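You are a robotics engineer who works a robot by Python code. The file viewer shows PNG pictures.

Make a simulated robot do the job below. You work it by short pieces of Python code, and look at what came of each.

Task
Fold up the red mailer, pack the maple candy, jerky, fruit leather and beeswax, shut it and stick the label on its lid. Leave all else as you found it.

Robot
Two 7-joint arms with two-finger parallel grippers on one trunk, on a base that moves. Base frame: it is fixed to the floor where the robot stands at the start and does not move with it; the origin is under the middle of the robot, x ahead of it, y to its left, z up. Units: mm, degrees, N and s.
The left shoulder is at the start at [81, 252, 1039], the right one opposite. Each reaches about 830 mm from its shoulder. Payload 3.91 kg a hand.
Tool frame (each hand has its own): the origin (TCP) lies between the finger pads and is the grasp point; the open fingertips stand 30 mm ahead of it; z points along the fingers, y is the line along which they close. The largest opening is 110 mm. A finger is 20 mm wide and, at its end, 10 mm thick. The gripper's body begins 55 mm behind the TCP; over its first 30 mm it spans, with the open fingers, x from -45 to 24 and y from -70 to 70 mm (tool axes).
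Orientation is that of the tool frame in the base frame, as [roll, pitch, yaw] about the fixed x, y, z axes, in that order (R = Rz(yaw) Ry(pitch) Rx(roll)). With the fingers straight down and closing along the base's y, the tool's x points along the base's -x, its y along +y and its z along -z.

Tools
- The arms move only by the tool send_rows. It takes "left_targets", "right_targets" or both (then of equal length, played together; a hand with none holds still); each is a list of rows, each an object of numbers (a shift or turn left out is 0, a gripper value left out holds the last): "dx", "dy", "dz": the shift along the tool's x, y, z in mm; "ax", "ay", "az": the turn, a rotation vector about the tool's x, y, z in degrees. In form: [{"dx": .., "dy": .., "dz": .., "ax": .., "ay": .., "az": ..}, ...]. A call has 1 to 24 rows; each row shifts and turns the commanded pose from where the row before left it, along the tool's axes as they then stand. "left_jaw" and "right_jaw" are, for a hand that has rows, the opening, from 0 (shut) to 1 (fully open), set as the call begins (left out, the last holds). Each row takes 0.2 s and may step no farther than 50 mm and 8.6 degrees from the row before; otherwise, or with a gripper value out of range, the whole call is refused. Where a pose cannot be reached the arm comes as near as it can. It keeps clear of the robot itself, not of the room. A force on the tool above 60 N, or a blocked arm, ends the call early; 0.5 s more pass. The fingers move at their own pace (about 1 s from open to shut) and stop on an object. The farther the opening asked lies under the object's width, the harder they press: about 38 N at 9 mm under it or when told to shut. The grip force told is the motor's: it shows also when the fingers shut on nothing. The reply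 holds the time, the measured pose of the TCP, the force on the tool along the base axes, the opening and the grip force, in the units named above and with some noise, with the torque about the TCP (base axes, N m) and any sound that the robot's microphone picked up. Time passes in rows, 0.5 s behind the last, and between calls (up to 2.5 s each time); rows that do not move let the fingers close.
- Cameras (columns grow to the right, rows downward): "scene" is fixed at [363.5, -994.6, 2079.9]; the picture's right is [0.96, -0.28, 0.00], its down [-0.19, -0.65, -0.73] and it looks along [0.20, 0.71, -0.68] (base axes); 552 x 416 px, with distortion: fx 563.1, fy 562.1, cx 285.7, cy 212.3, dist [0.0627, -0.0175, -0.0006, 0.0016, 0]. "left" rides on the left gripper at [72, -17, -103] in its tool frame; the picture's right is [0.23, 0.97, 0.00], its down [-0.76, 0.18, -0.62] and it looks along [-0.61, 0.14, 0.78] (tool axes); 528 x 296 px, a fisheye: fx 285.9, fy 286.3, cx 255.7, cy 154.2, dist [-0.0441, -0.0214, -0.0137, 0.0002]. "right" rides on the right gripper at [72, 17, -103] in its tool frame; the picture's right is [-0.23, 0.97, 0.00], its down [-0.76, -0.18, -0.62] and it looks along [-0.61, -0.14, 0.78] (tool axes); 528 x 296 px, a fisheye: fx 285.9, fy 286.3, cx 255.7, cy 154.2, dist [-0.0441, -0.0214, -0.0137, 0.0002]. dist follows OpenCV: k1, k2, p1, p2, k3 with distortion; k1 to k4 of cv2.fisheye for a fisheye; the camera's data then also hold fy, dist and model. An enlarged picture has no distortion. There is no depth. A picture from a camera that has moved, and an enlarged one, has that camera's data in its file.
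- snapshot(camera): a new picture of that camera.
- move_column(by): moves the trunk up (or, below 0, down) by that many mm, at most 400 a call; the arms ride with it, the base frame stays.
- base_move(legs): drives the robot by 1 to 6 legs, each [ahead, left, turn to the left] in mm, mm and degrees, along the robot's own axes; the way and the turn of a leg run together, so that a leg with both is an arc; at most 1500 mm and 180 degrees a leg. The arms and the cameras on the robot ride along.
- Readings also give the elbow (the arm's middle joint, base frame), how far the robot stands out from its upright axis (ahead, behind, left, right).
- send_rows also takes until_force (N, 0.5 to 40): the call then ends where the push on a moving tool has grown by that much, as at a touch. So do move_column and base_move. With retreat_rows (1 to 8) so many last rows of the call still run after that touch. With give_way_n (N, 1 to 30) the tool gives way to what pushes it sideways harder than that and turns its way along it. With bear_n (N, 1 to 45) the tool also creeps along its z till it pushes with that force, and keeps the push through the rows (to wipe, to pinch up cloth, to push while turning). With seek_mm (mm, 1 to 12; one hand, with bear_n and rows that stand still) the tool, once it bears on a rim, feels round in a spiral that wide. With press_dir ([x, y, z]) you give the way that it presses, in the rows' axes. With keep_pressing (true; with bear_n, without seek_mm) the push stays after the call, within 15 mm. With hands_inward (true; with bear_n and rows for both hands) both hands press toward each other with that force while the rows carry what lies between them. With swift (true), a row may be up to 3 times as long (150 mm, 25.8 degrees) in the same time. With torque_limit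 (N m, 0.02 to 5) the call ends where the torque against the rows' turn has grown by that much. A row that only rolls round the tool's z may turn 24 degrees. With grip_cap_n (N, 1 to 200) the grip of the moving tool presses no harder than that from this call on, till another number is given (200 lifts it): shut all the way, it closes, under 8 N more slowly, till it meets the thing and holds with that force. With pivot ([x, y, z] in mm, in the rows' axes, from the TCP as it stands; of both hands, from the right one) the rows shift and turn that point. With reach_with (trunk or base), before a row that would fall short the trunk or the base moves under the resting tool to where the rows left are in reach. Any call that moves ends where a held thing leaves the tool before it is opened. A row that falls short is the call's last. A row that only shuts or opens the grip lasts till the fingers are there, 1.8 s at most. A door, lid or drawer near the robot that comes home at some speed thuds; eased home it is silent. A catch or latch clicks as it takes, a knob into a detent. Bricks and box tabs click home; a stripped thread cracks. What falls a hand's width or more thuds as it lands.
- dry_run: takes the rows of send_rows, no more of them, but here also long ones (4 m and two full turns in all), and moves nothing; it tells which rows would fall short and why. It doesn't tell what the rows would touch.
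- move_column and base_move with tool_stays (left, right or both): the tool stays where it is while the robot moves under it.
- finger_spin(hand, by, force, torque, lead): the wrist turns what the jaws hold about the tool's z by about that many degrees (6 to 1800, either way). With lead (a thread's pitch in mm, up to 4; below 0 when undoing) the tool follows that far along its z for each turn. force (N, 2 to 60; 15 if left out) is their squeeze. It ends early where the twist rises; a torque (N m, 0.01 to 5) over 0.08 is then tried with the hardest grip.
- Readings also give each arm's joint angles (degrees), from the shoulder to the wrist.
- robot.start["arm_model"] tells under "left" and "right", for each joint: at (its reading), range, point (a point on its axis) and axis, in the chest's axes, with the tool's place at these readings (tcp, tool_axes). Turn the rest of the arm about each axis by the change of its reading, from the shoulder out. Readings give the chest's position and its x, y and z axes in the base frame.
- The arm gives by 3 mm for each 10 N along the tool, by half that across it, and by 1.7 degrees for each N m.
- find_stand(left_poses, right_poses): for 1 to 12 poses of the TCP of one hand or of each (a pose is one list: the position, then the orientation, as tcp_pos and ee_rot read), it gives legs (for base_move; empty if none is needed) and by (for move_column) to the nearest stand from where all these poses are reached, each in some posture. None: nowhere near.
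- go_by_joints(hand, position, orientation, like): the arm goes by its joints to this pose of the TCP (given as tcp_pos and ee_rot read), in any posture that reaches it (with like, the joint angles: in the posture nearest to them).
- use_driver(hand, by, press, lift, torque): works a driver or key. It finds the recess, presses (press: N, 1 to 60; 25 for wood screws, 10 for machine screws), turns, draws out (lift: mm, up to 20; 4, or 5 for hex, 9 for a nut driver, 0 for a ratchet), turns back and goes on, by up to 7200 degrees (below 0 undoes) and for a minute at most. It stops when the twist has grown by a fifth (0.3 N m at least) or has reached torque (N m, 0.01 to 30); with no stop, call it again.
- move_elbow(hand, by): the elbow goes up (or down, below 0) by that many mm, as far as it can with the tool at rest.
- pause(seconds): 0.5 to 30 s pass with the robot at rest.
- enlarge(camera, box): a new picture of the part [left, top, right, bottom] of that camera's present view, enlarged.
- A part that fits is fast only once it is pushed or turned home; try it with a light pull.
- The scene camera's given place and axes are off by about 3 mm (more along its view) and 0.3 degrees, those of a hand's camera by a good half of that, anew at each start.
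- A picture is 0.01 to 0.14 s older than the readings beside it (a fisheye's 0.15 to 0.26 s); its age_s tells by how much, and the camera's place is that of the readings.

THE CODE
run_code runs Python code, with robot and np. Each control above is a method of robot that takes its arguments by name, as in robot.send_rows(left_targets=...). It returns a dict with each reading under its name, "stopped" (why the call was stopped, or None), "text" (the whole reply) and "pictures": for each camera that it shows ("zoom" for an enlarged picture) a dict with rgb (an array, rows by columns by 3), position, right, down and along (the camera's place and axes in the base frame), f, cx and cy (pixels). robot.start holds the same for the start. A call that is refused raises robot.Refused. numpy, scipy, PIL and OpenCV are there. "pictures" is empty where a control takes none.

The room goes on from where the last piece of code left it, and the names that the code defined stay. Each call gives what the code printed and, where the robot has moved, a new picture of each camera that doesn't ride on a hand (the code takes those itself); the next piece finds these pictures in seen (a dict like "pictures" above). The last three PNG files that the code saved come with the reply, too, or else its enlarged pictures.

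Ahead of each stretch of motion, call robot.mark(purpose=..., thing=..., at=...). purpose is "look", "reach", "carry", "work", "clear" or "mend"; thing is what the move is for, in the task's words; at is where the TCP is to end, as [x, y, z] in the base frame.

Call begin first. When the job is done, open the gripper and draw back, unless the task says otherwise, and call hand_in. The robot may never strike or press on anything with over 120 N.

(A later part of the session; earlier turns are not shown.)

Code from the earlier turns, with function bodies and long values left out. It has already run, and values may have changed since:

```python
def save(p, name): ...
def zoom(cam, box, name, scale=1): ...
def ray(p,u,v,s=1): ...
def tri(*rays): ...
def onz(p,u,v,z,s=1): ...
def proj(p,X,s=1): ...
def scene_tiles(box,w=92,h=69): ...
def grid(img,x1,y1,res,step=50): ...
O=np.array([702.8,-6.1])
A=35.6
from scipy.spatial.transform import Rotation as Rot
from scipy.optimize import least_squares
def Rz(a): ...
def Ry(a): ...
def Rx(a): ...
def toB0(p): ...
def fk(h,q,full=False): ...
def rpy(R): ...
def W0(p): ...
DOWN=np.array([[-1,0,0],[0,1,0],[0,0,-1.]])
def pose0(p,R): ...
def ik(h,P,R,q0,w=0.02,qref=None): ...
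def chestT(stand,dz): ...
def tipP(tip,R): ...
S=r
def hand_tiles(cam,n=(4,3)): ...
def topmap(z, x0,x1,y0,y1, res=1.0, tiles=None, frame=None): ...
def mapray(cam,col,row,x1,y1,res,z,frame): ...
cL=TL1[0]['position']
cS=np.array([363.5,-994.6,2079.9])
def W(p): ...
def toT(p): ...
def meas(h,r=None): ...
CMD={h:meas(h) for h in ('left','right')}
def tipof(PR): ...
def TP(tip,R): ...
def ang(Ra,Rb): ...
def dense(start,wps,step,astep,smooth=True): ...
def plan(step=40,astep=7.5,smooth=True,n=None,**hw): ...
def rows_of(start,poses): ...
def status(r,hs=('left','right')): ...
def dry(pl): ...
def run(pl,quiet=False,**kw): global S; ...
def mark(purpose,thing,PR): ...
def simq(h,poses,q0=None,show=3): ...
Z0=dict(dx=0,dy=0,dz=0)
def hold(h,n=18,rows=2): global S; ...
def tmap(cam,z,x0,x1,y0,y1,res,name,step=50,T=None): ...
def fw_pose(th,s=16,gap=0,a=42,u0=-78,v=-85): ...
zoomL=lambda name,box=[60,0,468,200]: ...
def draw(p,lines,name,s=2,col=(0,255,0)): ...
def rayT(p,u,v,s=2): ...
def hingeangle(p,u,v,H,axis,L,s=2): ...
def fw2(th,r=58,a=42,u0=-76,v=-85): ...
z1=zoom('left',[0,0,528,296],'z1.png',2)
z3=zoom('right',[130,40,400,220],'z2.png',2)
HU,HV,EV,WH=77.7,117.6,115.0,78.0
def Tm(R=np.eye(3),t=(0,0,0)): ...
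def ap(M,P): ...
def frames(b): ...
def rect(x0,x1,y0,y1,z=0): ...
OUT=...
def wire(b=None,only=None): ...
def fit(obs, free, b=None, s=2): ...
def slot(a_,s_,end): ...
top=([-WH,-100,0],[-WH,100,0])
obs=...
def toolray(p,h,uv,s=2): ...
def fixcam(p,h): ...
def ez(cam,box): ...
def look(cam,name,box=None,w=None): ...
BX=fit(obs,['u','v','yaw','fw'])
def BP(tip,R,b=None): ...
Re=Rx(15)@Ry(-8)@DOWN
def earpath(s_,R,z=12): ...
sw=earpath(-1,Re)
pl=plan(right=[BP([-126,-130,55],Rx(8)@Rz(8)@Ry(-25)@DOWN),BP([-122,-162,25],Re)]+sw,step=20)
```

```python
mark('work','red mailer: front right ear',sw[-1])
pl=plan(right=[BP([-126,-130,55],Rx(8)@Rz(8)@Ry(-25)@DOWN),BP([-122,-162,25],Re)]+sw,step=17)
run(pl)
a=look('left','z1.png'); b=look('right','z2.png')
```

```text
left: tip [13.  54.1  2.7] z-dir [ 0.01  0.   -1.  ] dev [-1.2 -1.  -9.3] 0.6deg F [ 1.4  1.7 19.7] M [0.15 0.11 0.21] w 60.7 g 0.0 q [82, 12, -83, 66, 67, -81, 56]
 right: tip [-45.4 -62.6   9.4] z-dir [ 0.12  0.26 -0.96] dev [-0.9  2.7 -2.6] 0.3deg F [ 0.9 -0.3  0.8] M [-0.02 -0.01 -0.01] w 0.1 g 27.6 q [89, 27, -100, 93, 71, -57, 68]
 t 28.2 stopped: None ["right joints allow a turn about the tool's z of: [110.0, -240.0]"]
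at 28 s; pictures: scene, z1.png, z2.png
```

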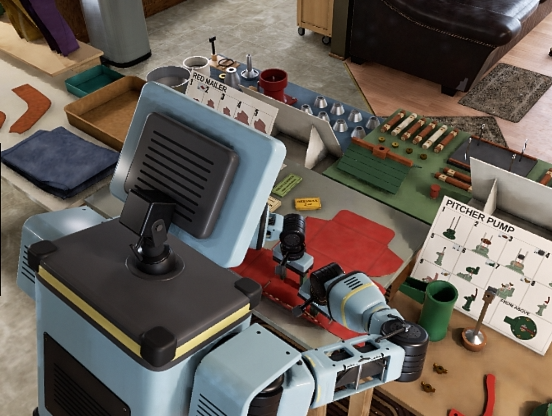

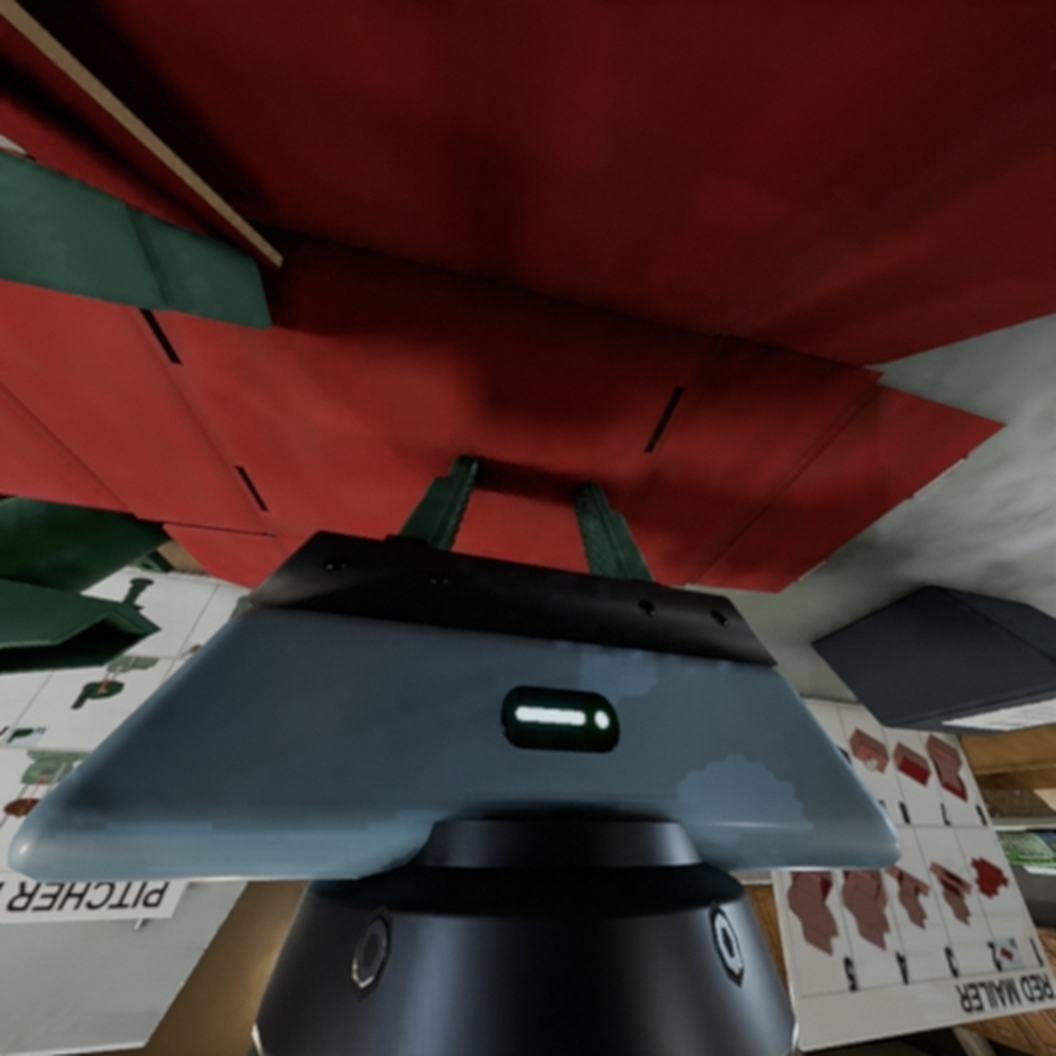

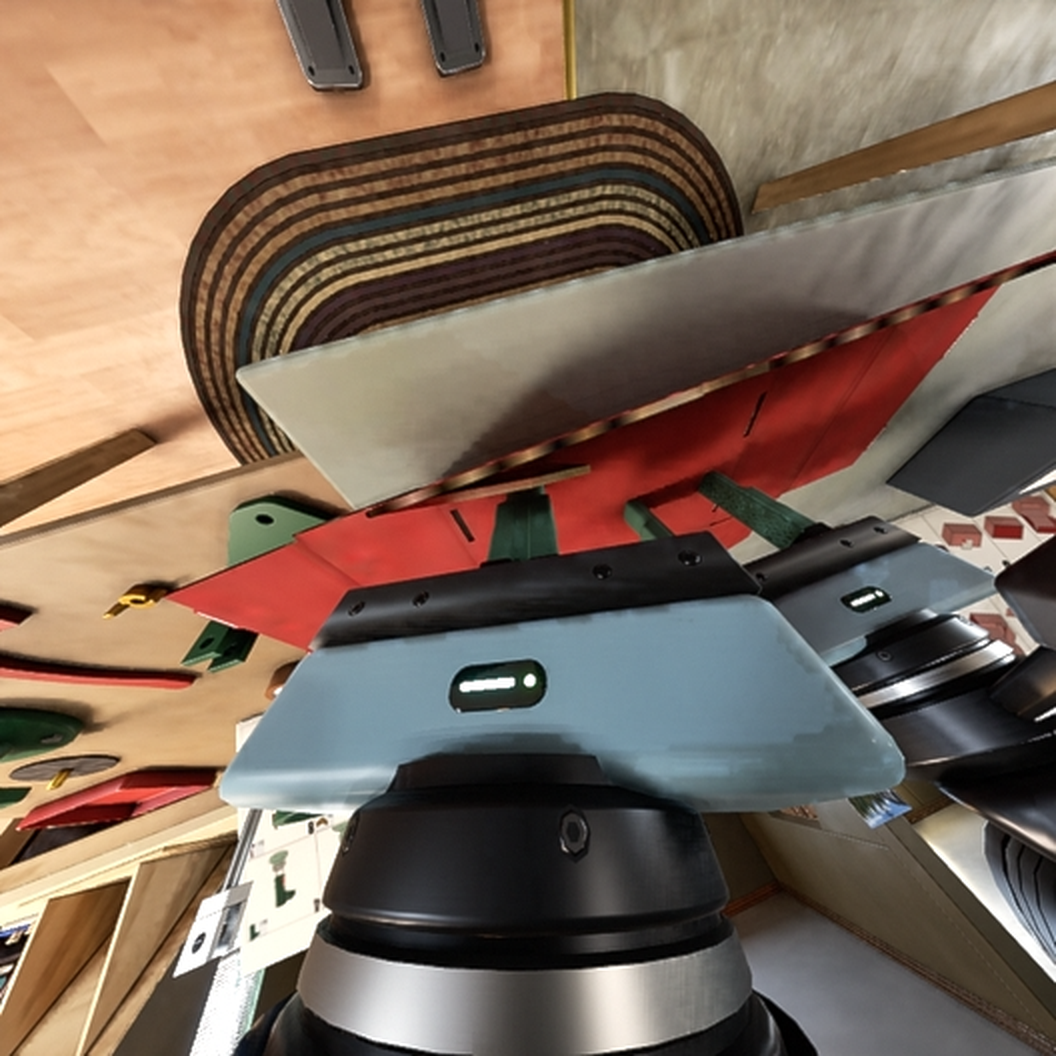

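```python
Rh=Rx(30)@DOWN
hov=TP([50,-200,55],Rh)
mark('reach','red mailer: back right ear',hov)
pl=plan(right=[BP([-40,-82,16],Re),BP([-28,-108,30],Re),BP([-10,-140,50],Rx(22)@DOWN),hov],step=22); run(pl)
a=look('right','z1.png'); b=look('left','z2.png')
```

```text
left: tip [13.  54.1  2.7] z-dir [ 0.01  0.   -1.  ] dev [-1.2 -1.  -9.3] 0.6deg F [ 0.4  1.1 21.1] M [0.14 0.15 0.2 ] w 60.7 g 0.1 q [82, 12, -83, 67, 67, -81, 56]
 right: tip [  50.  -196.7   53.7] z-dir [-0.    0.5  -0.87] dev [ 0.1  3.3 -1.3] 0.2deg F [-0.   0.1 -0.8] M [-0.02  0.02  0.  ] w 0.1 g 27.3 q [87, 35, -84, 65, 107, -65, 19]
 t 30.4 stopped: None ["right joints allow a turn about the tool's z of: [160.0, -190.0]"]
at 30 s; pictures: scene, z1.png, z2.png
```

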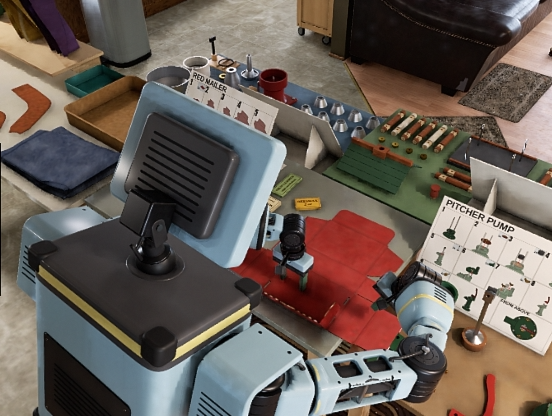

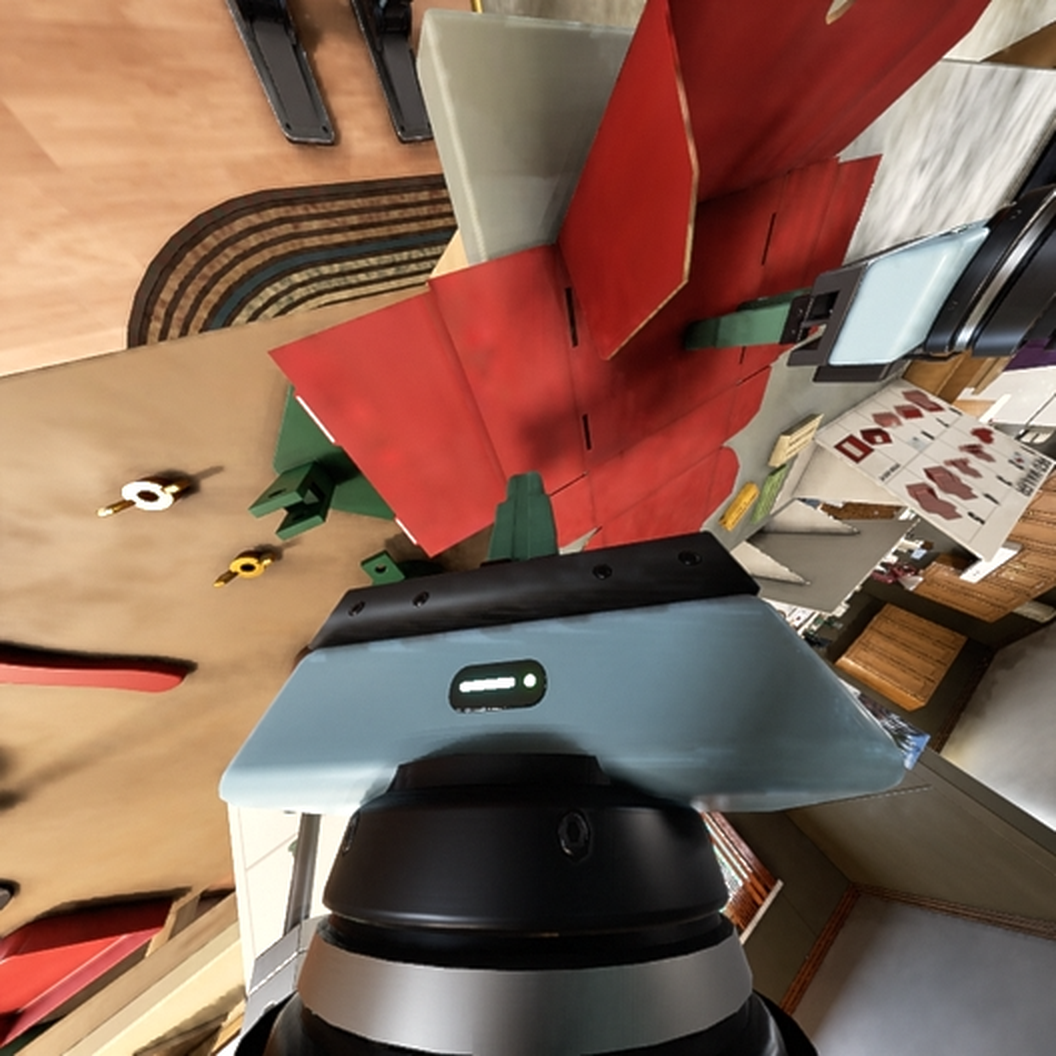

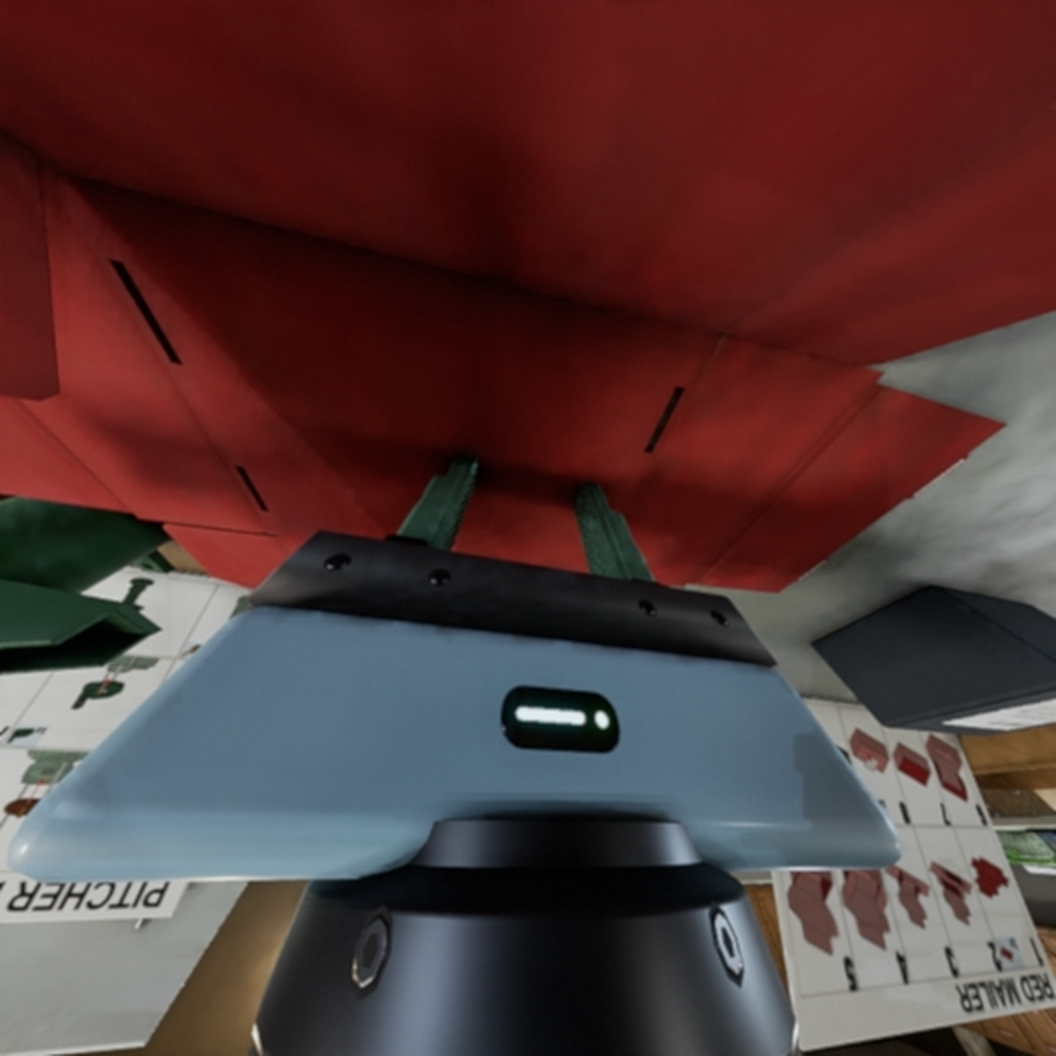

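```python
obs=[(b,'base',slot(-1,1,56),(679,388)),(b,'base',slot(-1,1,24),(650,452)),(b,'base',slot(-1,-1,56),(114,260)),(b,'base',slot(-1,-1,24),(175,361)),
(a,'base',slot(-1,-1,56),(568,288)),(a,'base',slot(-1,-1,24),(575,345)),(a,'base',slot(1,-1,24),(585,414)),(a,'base',slot(1,-1,56),(589,449)),
(a,'efR',[-59,-72,0],(687,282)),(a,'efR',[-72.5,-47,0],(694,168)),(a,'efR',[-6,-72,0],(609,357))]
BX['efR']=85
BX=fit(obs,['u','v','yaw','fw','efR'])
def sync(h,rot=False):
    m=meas(h); CMD[h]=(m[0],m[1] if rot else CMD[h][1])
sync('right',True)
sync('left')
t0=tipof(CMD['left']); rel=Rz(-BX['yaw'])@(np.array([BX['u'],BX['v'],0])-t0*[1,1,0])
t1=np.array([-72,-7,t0[2]])-rel
tgt=TP(t1,Rz(-BX['yaw'])@CMD['left'][1]); print(t0,t1)
mark('carry','red mailer',tgt)
run(plan(left=[tgt],step=9),bear_n=12,keep_pressing=True)
a=look('right','z1.png'); b=look('left','z2.png')
```

```text
{'u': 7.3, 'v': 0.1, 'yaw': 3.7, 'fw': 64.2, 'efR': 87.1} rms 1.17
[12.76749766 54.00786767  2.7       ] [-63.07387881  46.4594835    2.7       ]
 left: tip [-61.   46.7   2.5] z-dir [ 0.01 -0.   -1.  ] dev [ 1.9  0.3 -0.2] 0.6deg F [ 5.3  0.2 11.7] M [ 0.05 -0.06  0.01] w 60.7 g 0.1 q [79, 18, -84, 87, 63, -85, 66]
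 right: tip [  50.7 -196.2   53.4] z-dir [-0.    0.5  -0.87] dev [ 0.7  0.5 -0.3] 0.2deg F [ 0.5 -0.3 -0.2] M [-0.    0.01  0.03] w 0.1 g 26.6 q [87, 35, -84, 65, 106, -65, 20]
 t 32.6 stopped: None ["left joints allow a turn about the tool's z of: [240.0, -150.0]"]
at 33 s; pictures: scene, z1.png, z2.png
```

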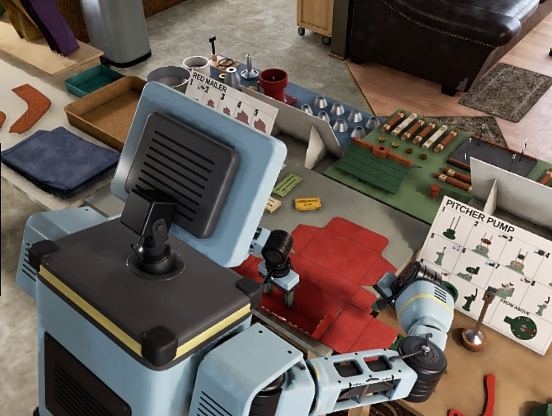

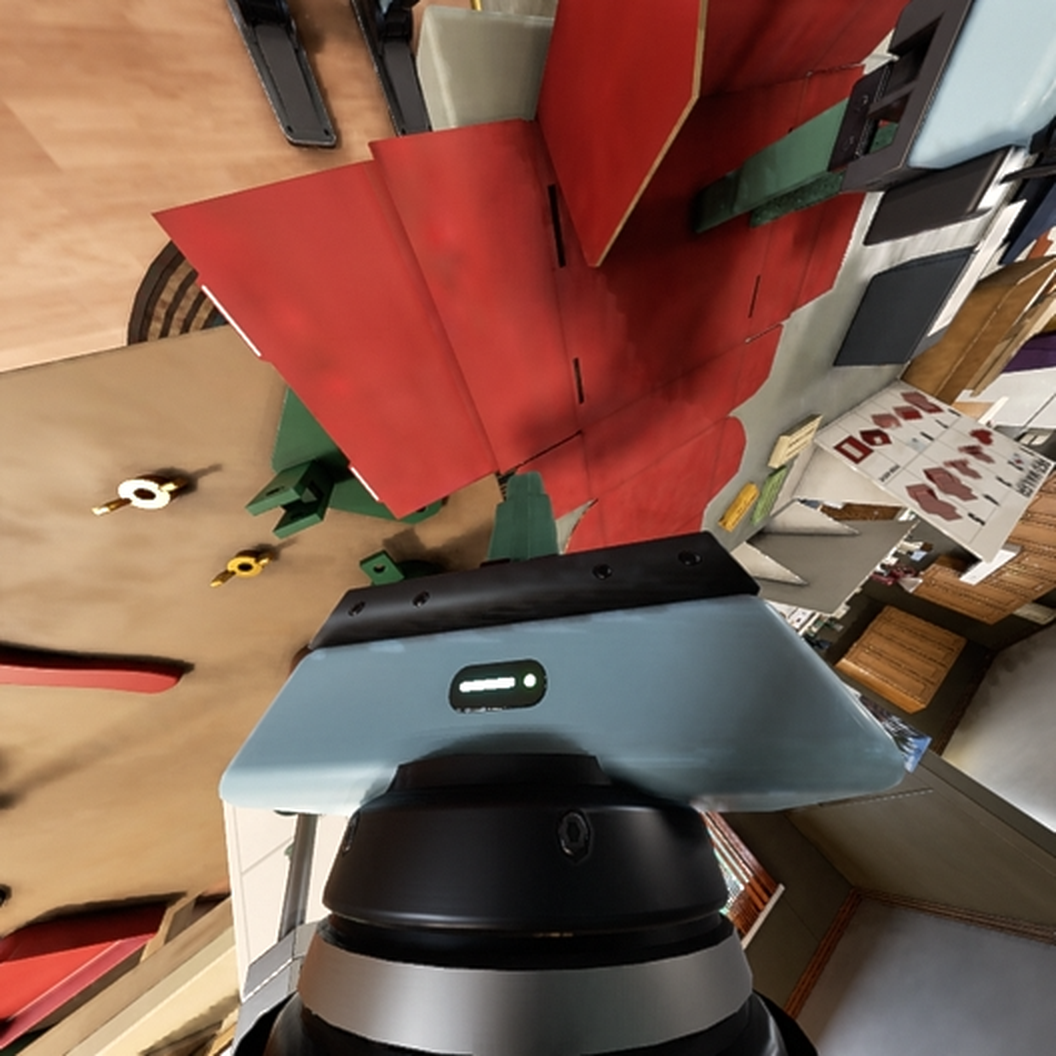

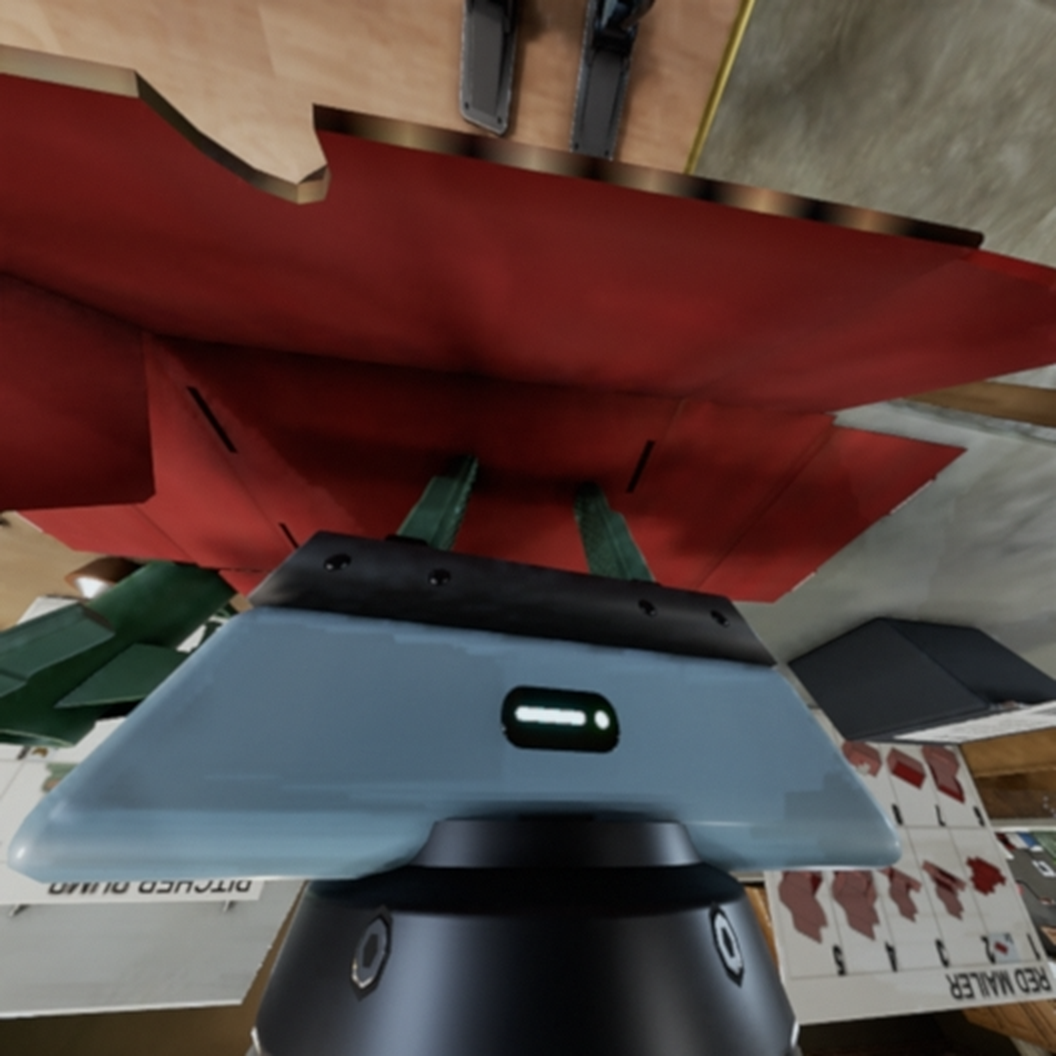

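```python
obs=[(b,'base',slot(-1,1,56),(651,441)),(b,'base',slot(-1,1,24),(630,492)),(b,'base',slot(-1,-1,56),(192,388)),(b,'base',slot(-1,-1,24),(232,450)),
(a,'base',slot(-1,-1,56),(550,185)),(a,'base',slot(-1,-1,24),(562,265)),(a,'base',slot(1,-1,24),(576,358)),(a,'base',slot(1,-1,56),(581,403)),
(b,'fw',[-WH,EV,0],(980,240)),(b,'fw',top,(600,170)),(a,'efR',[-59,-72,0],(700,97)),(a,'efR',[-6,-72,0],(597,265))]
BX=fit(obs,['u','v','yaw','fw','efR'])
draw(a,wire(),'z1.png')
print(rayT(b,930,408), toT(onz(b,930,408,799.5,2)), toT(onz(b,1040,432,799.5,2)), toT(onz(a,445,8,799.5,2)), toT(onz(a,455,125,799.5,2)))
```

```text
{'u': -35.8, 'v': -4.3, 'yaw': 4.9, 'fw': 64.5, 'efR': 87.2} rms 2.05
(array([-134.63715759,   33.6354569 ,  131.60013327]), array([-0.01369791,  0.8349847 , -0.55010265])) [-137.90277899  233.33705585    0.        ] [-138.13476426  303.27149788    0.        ] [-122.19593687 -158.27937015    0.        ] [ -97.13992066 -165.342376      0.        ]
at 33 s; pictures: z1.png
```

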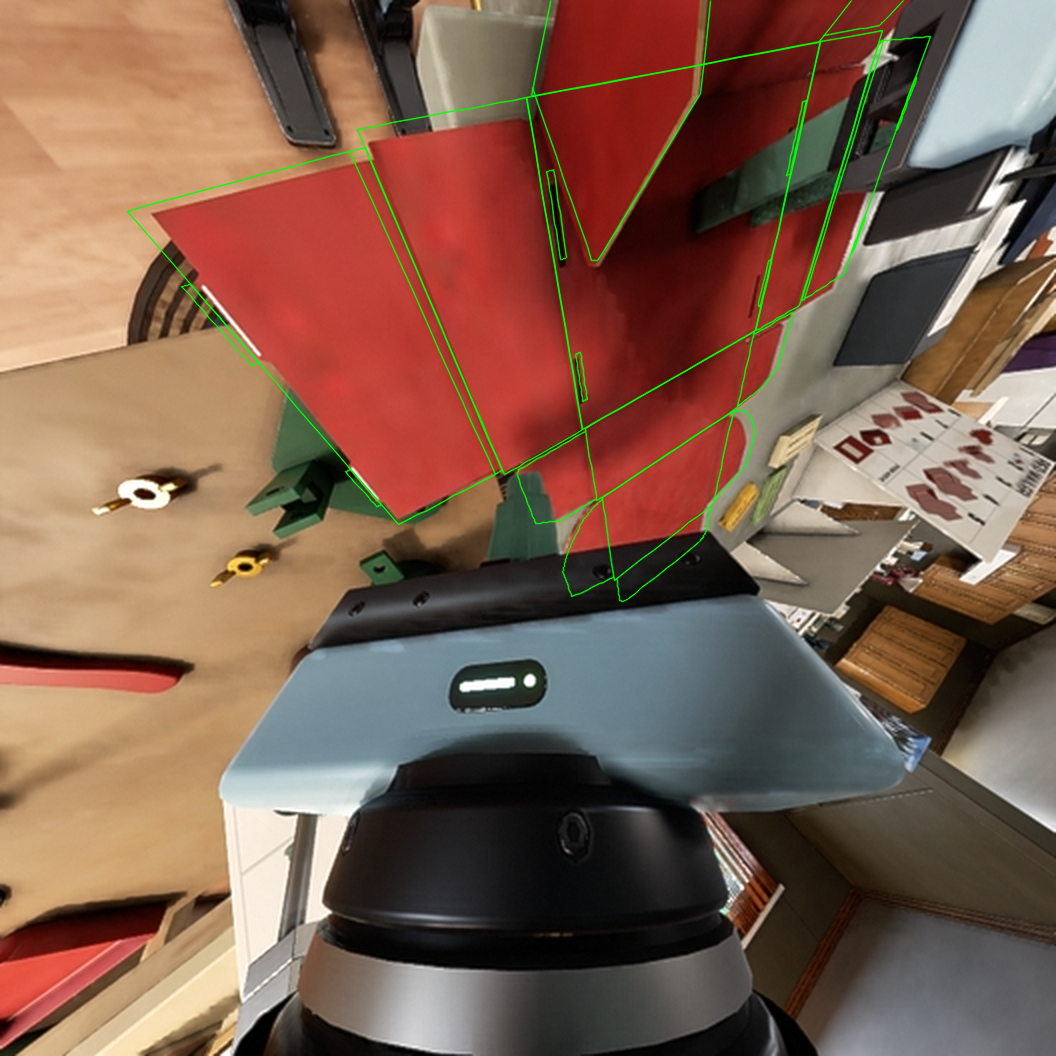

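```python
obsA=[('base',slot(-1,-1,56),(550,185)),('base',slot(-1,-1,24),(562,265)),('base',slot(1,-1,24),(576,358)),('base',slot(1,-1,56),(581,403)),('base',slot(1,1,24),(759,275)),('base',slot(1,1,56),(751,316)),
('iR',[-71,-77,1.25],(152,213)),('iR',[71,-77,1.25],(401,516)),('oR',[-HU,-79.2,1.25],(370,143)),('oR',[HU,-79.2,1.25],(500,473)),('base',[HU+1,-EV,1.25],(582,432)),('base',[HU+1,EV,1.25],(746,342)),('oL',[-HU,79.2,1.25],(864,66))]
obsB=[('base',slot(-1,1,56),(651,441)),('base',slot(-1,1,24),(630,492)),('base',slot(-1,-1,56),(192,388)),('base',slot(-1,-1,24),(232,450)),('base',slot(1,-1,24),(283,524)),('iL',[-71,77,1.25],(966,450)),('iL',[71,77,1.25],(774,602)),('iR',[71,-77,1.25],(73,549))]
RR_,RL_=meas('right')[1],meas('left')[1]
def f(x):
    bb=dict(BX,u=x[0],v=x[1],yaw=x[2],oR=0,sR=x[15]); F=frames(bb); e=[]
    for p,ob,Rt,t,w in ((a,obsA,RR_,x[3:6],x[6:9]),(b,obsB,RL_,x[9:12],x[12:15])):
        for k,lp,uv in ob:
            o,d=rayT(p,*uv); o=o+Rt@t; d=Rot.from_rotvec(np.radians(Rt@w)).apply(d); Q=ap(F[k],lp)[0]-o
            e+=list(np.cross(Q,d)/np.linalg.norm(Q)*250)
        e+=list((t+[0,0,3.5])/3)+list(w/0.3)
    return np.array(e)
r=least_squares(f,[BX['u'],BX['v'],BX['yaw']]+[0]*13); print(r.x.round(1),np.sqrt(np.mean(r.fun**2)))
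```

```text
[-34.2  -2.7   3.5   3.8   2.1  -6.8   0.1   0.    0.   -3.8   0.   -0.7
   0.   -0.   -0.2  -1.5] 0.6969996458437012
at 33 s; pictures: none, as the robot has not moved
```

```python
S=robot.pause(seconds=0.5); status(S)
Ta=tmap('right',2.5,-150,150,-320,150,0.45,'m.png',20)
Tb=tmap('left',2.5,-150,150,-200,320,0.45,'m2.png',20)
```

```text
left: tip [-61.2  46.7   2.4] z-dir [ 0.01 -0.   -1.  ] dev [ 1.6  0.3 -0.3] 0.6deg F [ 4.9  1.4 12.4] M [ 0.02 -0.05 -0.02] w 60.7 g 0.0 q [79, 18, -84, 87, 63, -85, 66]
 right: tip [  50.8 -196.2   53.4] z-dir [-0.    0.5  -0.87] dev [ 0.8  0.6 -0.3] 0.2deg F [ 0.5  0.7 -0.7] M [ 0.03  0.   -0.04] w 0.1 g 26.7 q [87, 35, -84, 65, 106, -65, 20]
 t 33.1 stopped: None []
at 33 s; pictures: scene, m.png, m2.png
```

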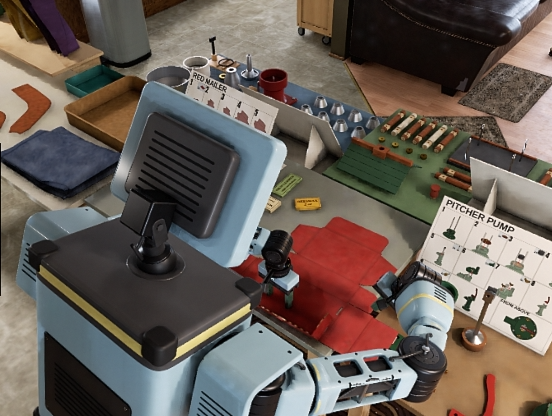

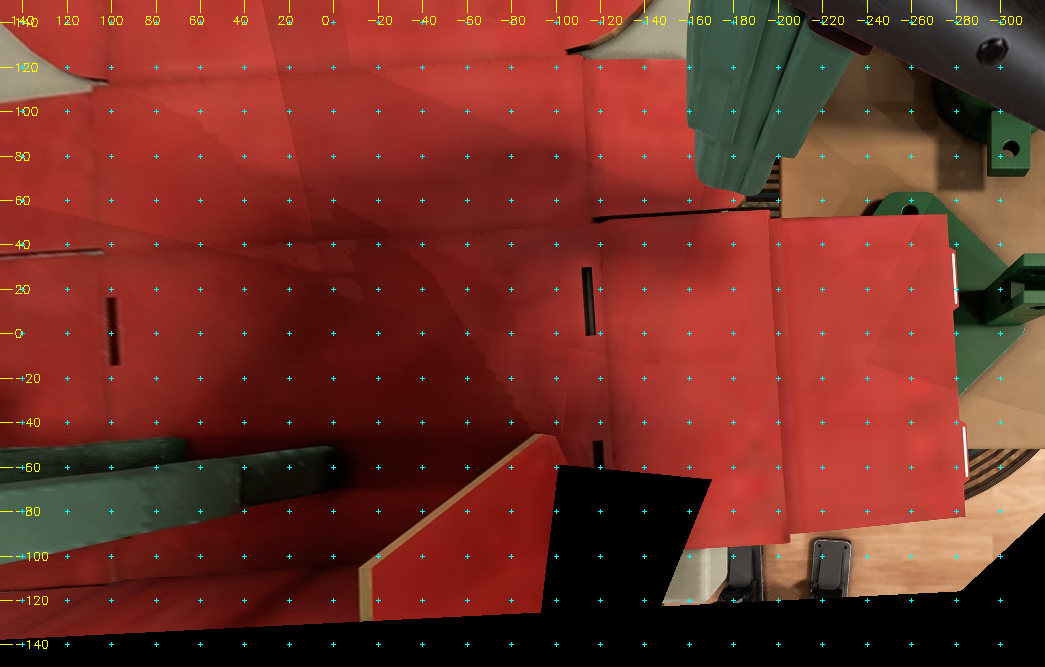

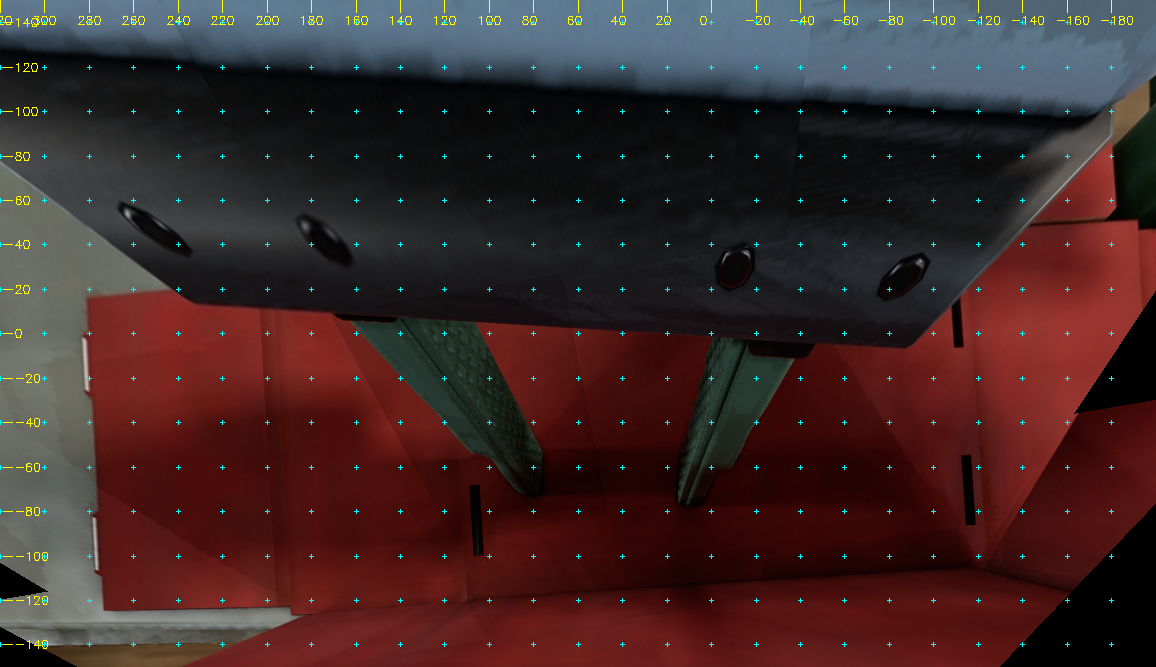

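```python
CAMOFF={'left':np.array([-3,0,2.8]),'right':np.array([2.5,2,-3])}
SOFF=Rz(A)@np.array([6.8,-1.8,0])
def fixcam(p,h):
    if 'fixed' not in p:
        if h=='scene': p['position']=np.array(p['position'])+SOFF
        else: p['position']=np.array(p['position'])+Rot.from_euler('xyz',S[h+'_ee_rot'],degrees=True).as_matrix()@CAMOFF[h]
        p['fixed']=1
    return p
def ez(cam,box): return fixcam(robot.enlarge(camera=cam,box=[int(x) for x in box])['pictures']['zoom'],cam)
BX.update(u=-34.2,v=-2.7,yaw=3.5)
def sray(col,row):
    o,d=mapray(cS,col,row,380,360,.55,791,(O,A)); return o+SOFF,d
for s_,l in [((1020,238),(987,248)),((1020,312),(987,287)),((1024,358),(974,311)),((1274,545),(1010,429))]:
    x,e=tri(sray(*s_),mapray(cL,*l,400,420,.7,791,(O,A))); print(toT(x).round(0),e)
b=look('left','z2.png',[0,120,200,296]); c=look('scene','z1.png',[350,250,470,340])
```

```text
[ 202. -213.   43.] [8.3, 8.3]
[ 173. -211.   40.] [2.6, 2.6]
[ 159. -210.   31.] [0.4, 0.4]
[ 117. -327.  -49.] [0.2, 0.2]
at 33 s; pictures: z2.png, z1.png
```

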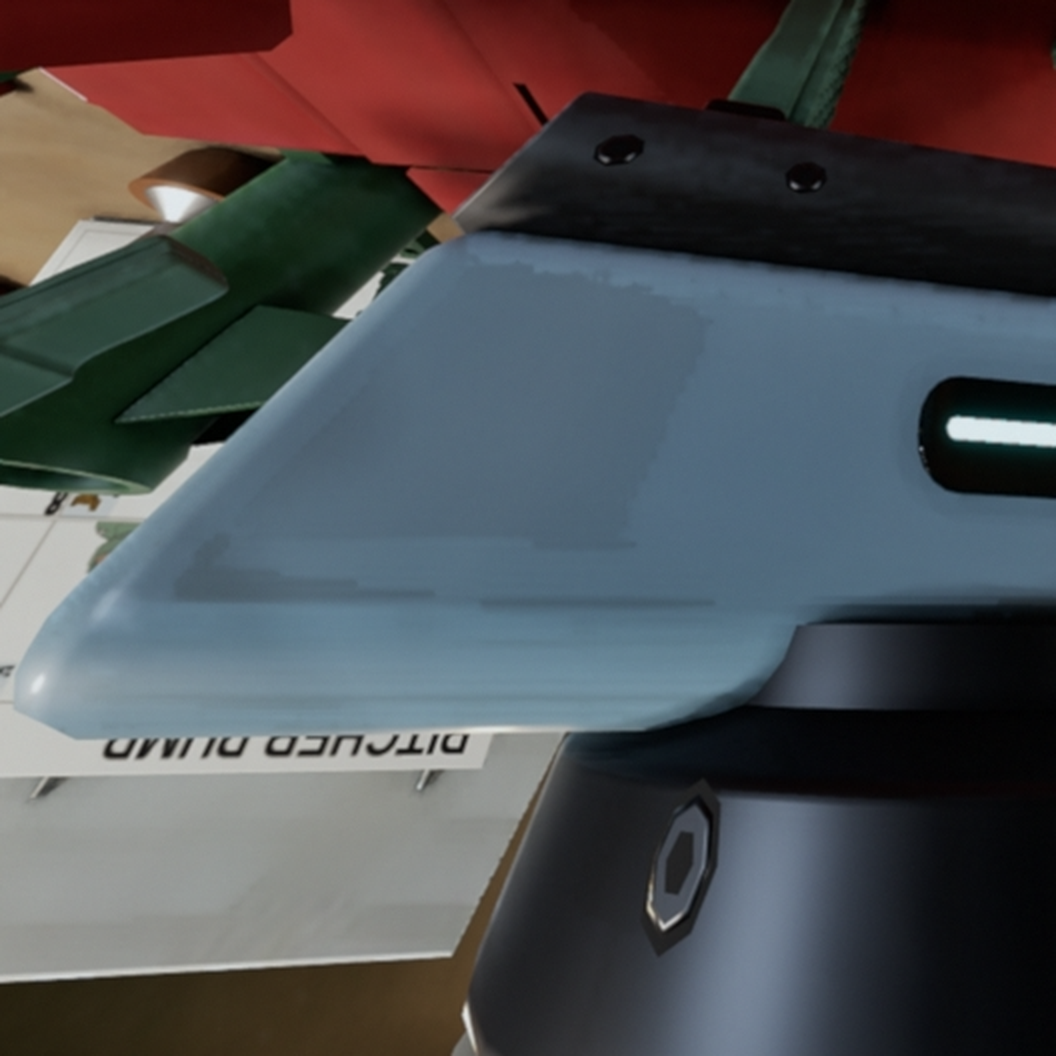

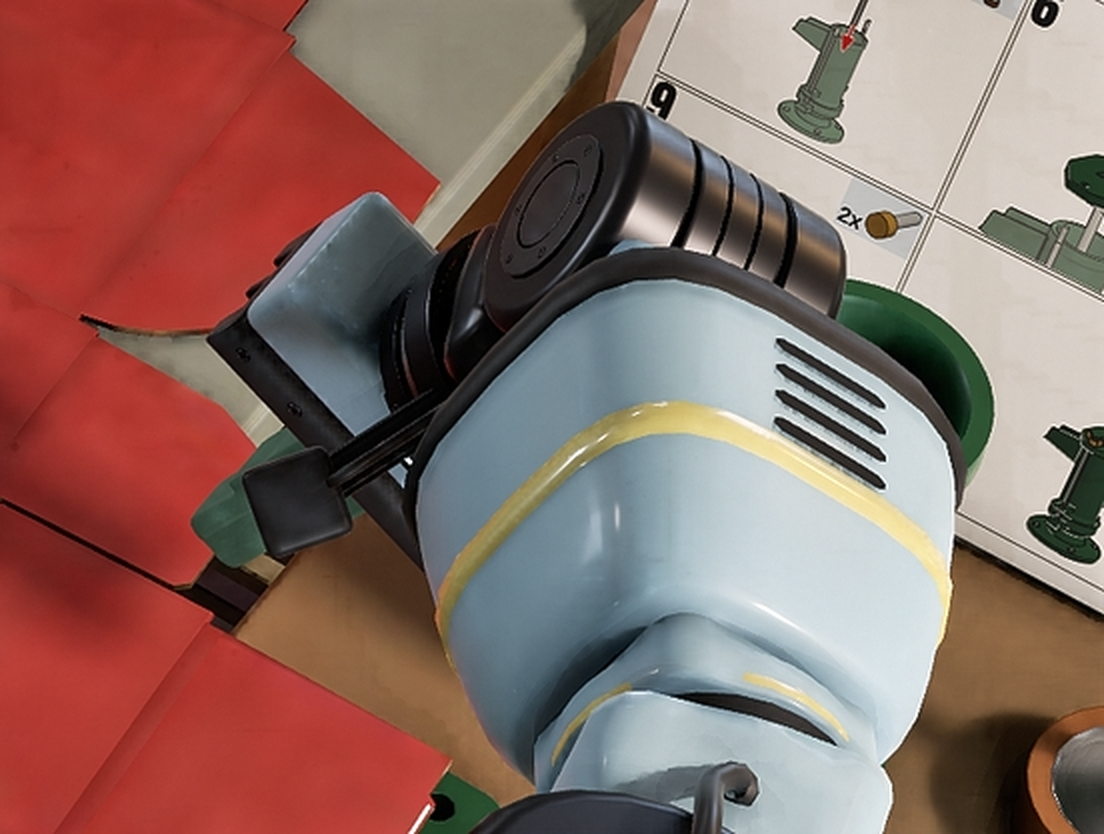

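```python
mark('work','red mailer: hold the base down',CMD['left'])
hold('left',24)
sync('right')
wj=36.
def eb_pose(phi,h=34,s=12,gap=0,tilt=30,r=60,w=wj):
    R=Rx(tilt)@DOWN; zt=R[:,2]; yt=R[:,1]; p=np.radians(phi)
    d=np.array([0,-np.cos(p),np.sin(p)]); o=np.array([0,-np.sin(p),-np.cos(p)]); H=np.array([HU+h,-EV,1.25])
    if phi<90-tilt: Q=H+72*d+1.25*o+s*zt-gap*yt
    else: Q=H+r*d+(1.25+max(0,-9*(-yt@o)) )*o
    return BP(Q+w/2*yt,R)
st=eb_pose(0,gap=5)
pre=(st[0]-45*st[1][:,2],st[1])
sw=[eb_pose(p) for p in (0,15,30,45,60,80,100,120,140,155,168)]
for p in [pre,st]+sw: print(tipof(p).round(0),end=' ')
mark('reach','red mailer: back right ear',st)
pl=plan(right=[pre,st],step=16); dry(pl)
run(pl,right_jaw=wj/110)
a=look('right','z1.png',[130,20,400,220],wire(only=['ebR','oR']))
```

```text
left: tip [-61.2  46.7   2.3] z-dir [ 0.01 -0.   -1.  ] dev [ 1.6  0.3 -0.4] 0.6deg F [ 3.5  2.  24.5] M [0.13 0.03 0.03] w 60.7 g 0.0 q [79, 18, -84, 87, 63, -85, 66]
 t 33.7 stopped: None ["left joints allow a turn about the tool's z of: [240.0, -150.0]"]
[  89. -188.   35.] [  88. -165.   -4.] [  87. -161.   -1.] [  87. -159.   17.] [  87. -152.   35.] [  86. -141.   50.] [  85. -126.   62.] [  84. -107.   69.] [ 83. -86.  70.] [ 82. -66.  63.] [ 81. -50.  50.] [ 80. -42.  37.] [ 80. -37.  27.] dry 6 every row is in reach
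 left: tip [-61.2  46.7   2.3] z-dir [ 0.01 -0.   -1.  ] dev [ 1.6  0.3 -0.4] 0.6deg F [ 3.8  1.9 23.8] M [0.08 0.06 0.01] w 60.7 g 0.1 q [79, 18, -84, 87, 63, -85, 66]
 right: tip [  88.1 -169.    -2.1] z-dir [-0.03  0.5  -0.87] dev [ 0.4 -3.6  1.8] 0.2deg F [-0.6  0.5 -1. ] M [-0.01 -0.   -0.01] w 36.1 g 0.1 q [84, 18, -83, 34, 110, -68, 1]
 t 35.4 stopped: None ["right joints allow a turn about the tool's z of: [170.0, -170.0]"]
at 35 s; pictures: scene, z1.png
```

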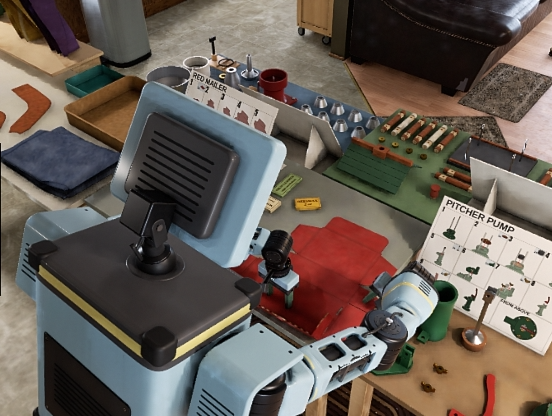

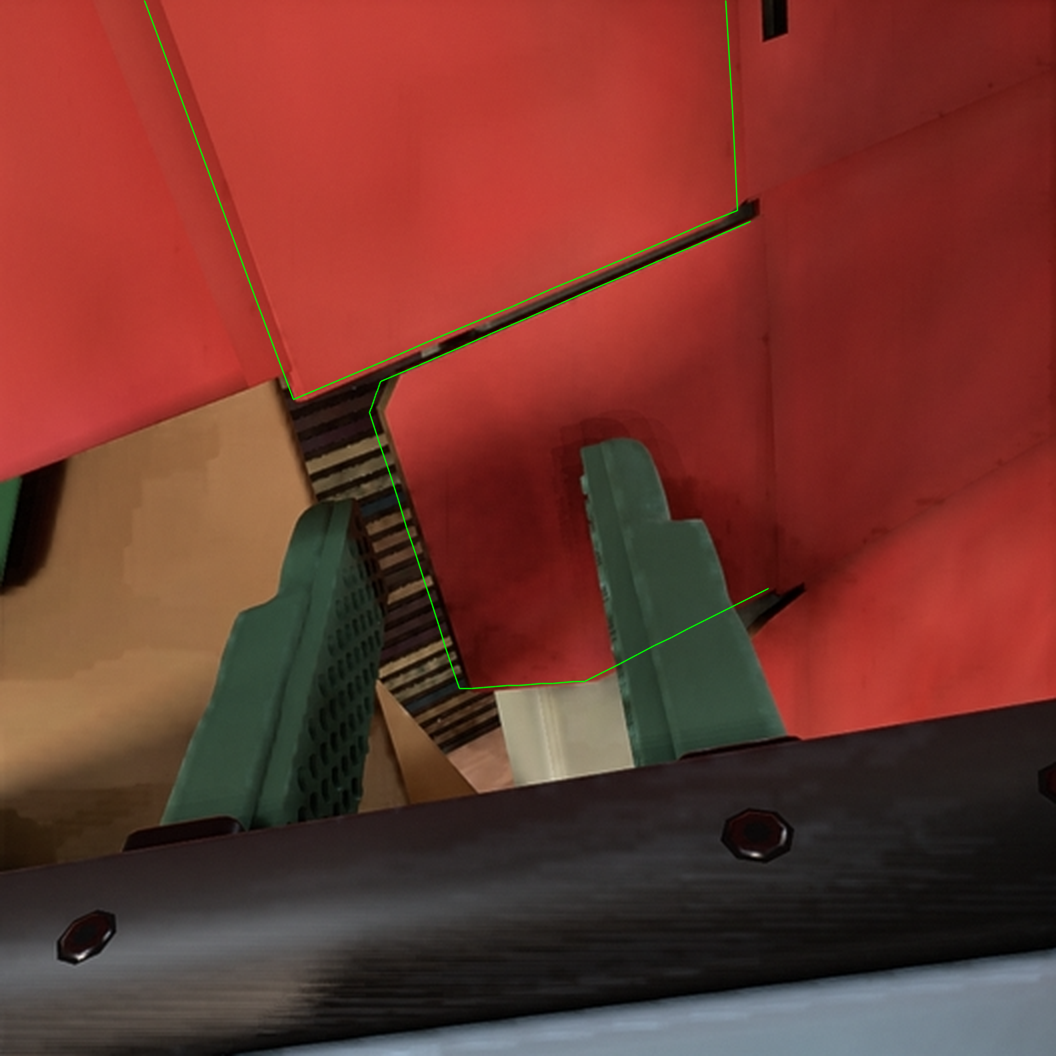

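```python
BX['v']+=2
sw=[eb_pose(p) for p in (0,15,30,45,60,80,100,120,140,155,167)]
mark('work','red mailer: back right ear',sw[-1])
pl=plan(right=sw,step=14); run(pl)
a=look('right','z1.png',[130,20,400,220],wire(dict(BX,ebR=165),only=['ebR','oR','bw']))
```

```text
left: tip [-61.2  46.7   2.3] z-dir [ 0.01 -0.   -1.  ] dev [ 1.6  0.3 -0.4] 0.6deg F [ 2.8  1.5 22.7] M [0.11 0.03 0.02] w 60.7 g 0.0 q [79, 18, -84, 87, 63, -85, 66]
 right: tip [ 81.7 -38.7  28.8] z-dir [-0.03  0.5  -0.87] dev [ 1.9 -3.   1.3] 0.2deg F [-0.2 -1.   1. ] M [-0.04 -0.03 -0.04] w 36.2 g 0.3 q [87, 8, -86, 39, 106, -64, 17]
 t 38.6 stopped: None ["right joints allow a turn about the tool's z of: [160.0, -190.0]"]
at 39 s; pictures: scene, z1.png
```

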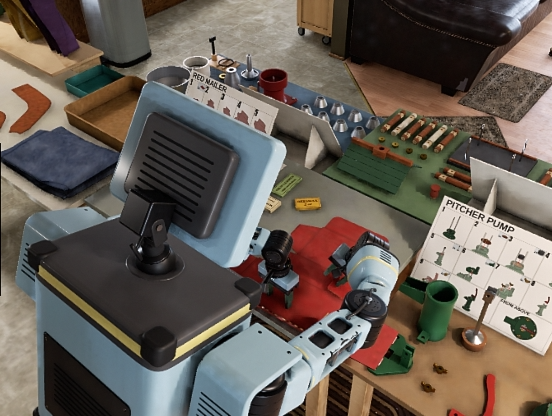

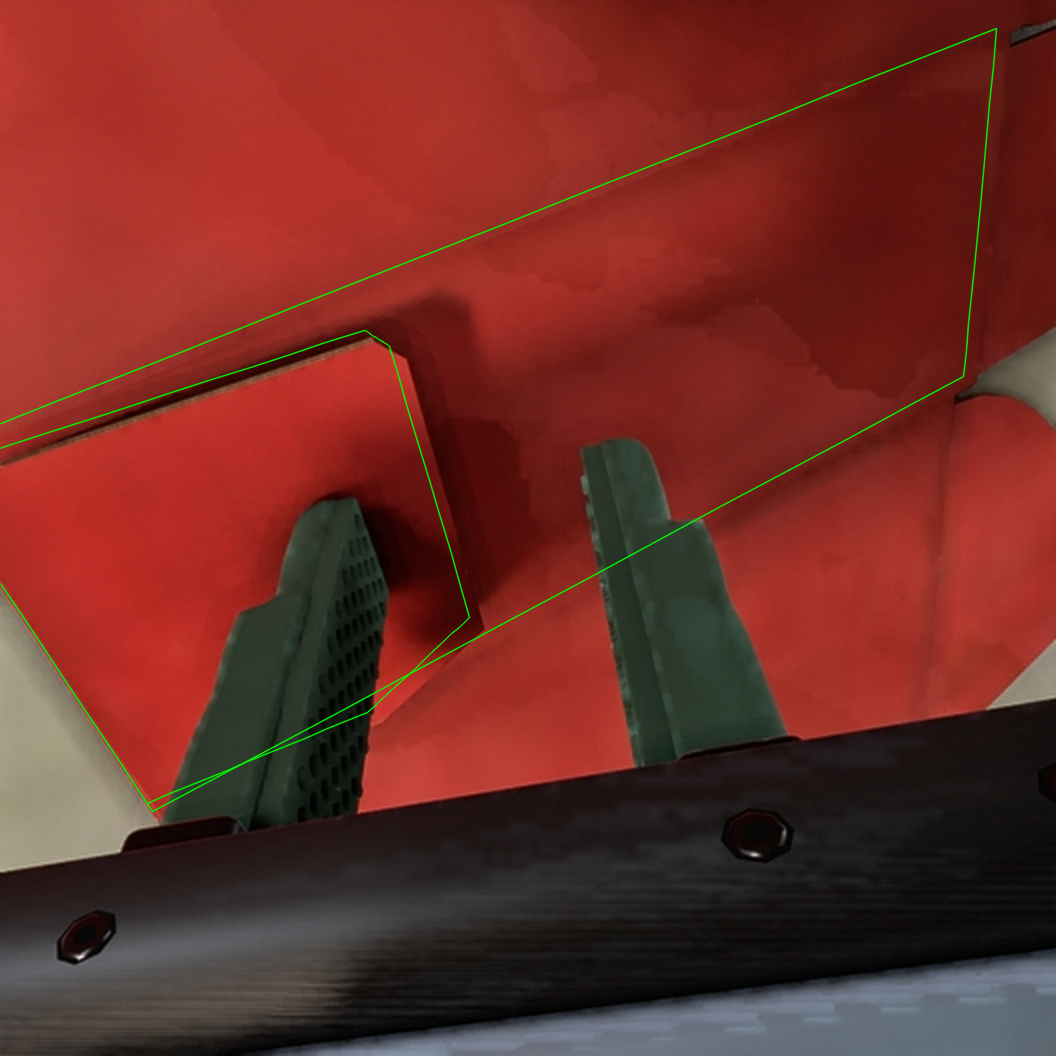

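```python
BX['u']+=1.5; BX['v']+=1.0
sync('right')
h0,l0=50,56
g0=BP([HU+h0,-EV-1,1.25+l0-12],DOWN)
way=[eb_pose(145,h=37,tilt=25,r=57),eb_pose(120,h=41,tilt=15,r=53),eb_pose(97,h=46,tilt=5,r=48),g0]
pl=plan(right=way,step=16); dry(pl)
mark('reach','red mailer: back right ear',g0)
run(pl)
S=robot.send_rows(right_targets=[Z0],right_jaw=0.0,grip_cap_n=7); status(S)
a=look('right','z1.png',[130,20,400,220],wire(dict(BX,ebR=90),only=['ebR','oR','bw']))
```

```text
dry 6 every row is in reach
 left: tip [-61.2  46.7   2.3] z-dir [ 0.01 -0.   -1.  ] dev [ 1.6  0.3 -0.4] 0.6deg F [ 3.6  1.1 24. ] M [ 0.1   0.   -0.01] w 60.7 g 0.0 q [79, 18, -84, 87, 63, -85, 66]
 right: tip [ 101.4 -106.3   43.4] z-dir [ 0.  0. -1.] dev [-0.5  1.4 -1.9] 0.1deg F [ 1.4 -0.8  0.1] M [ 0.01 -0.02  0.  ] w 36.0 g 0.1 q [95, 2, -99, 33, 91, -75, 28]
 t 40.2 stopped: None ["right joints allow a turn about the tool's z of: [140.0, -200.0]"]
 left: tip [-61.2  46.7   2.3] z-dir [ 0.01 -0.   -1.  ] dev [ 1.6  0.3 -0.4] 0.6deg F [ 2.1  2.7 23.7] M [0.12 0.01 0.02] w 60.7 g 0.0 q [79, 18, -84, 87, 63, -85, 66]
 right: tip [ 101.1 -107.5   44.9] z-dir [ 0. -0. -1.] dev [-0.8  0.3 -0.4] 0.4deg F [-0.5 -3.2  1.7] M [-0.18  0.02  0.05] w 2.9 g 8.9 q [95, 1, -99, 33, 91, -75, 28]
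 t 42.6 stopped: None ["right joints allow a turn about the tool's z of: [140.0, -200.0]"]
at 43 s; pictures: scene, z1.png
```

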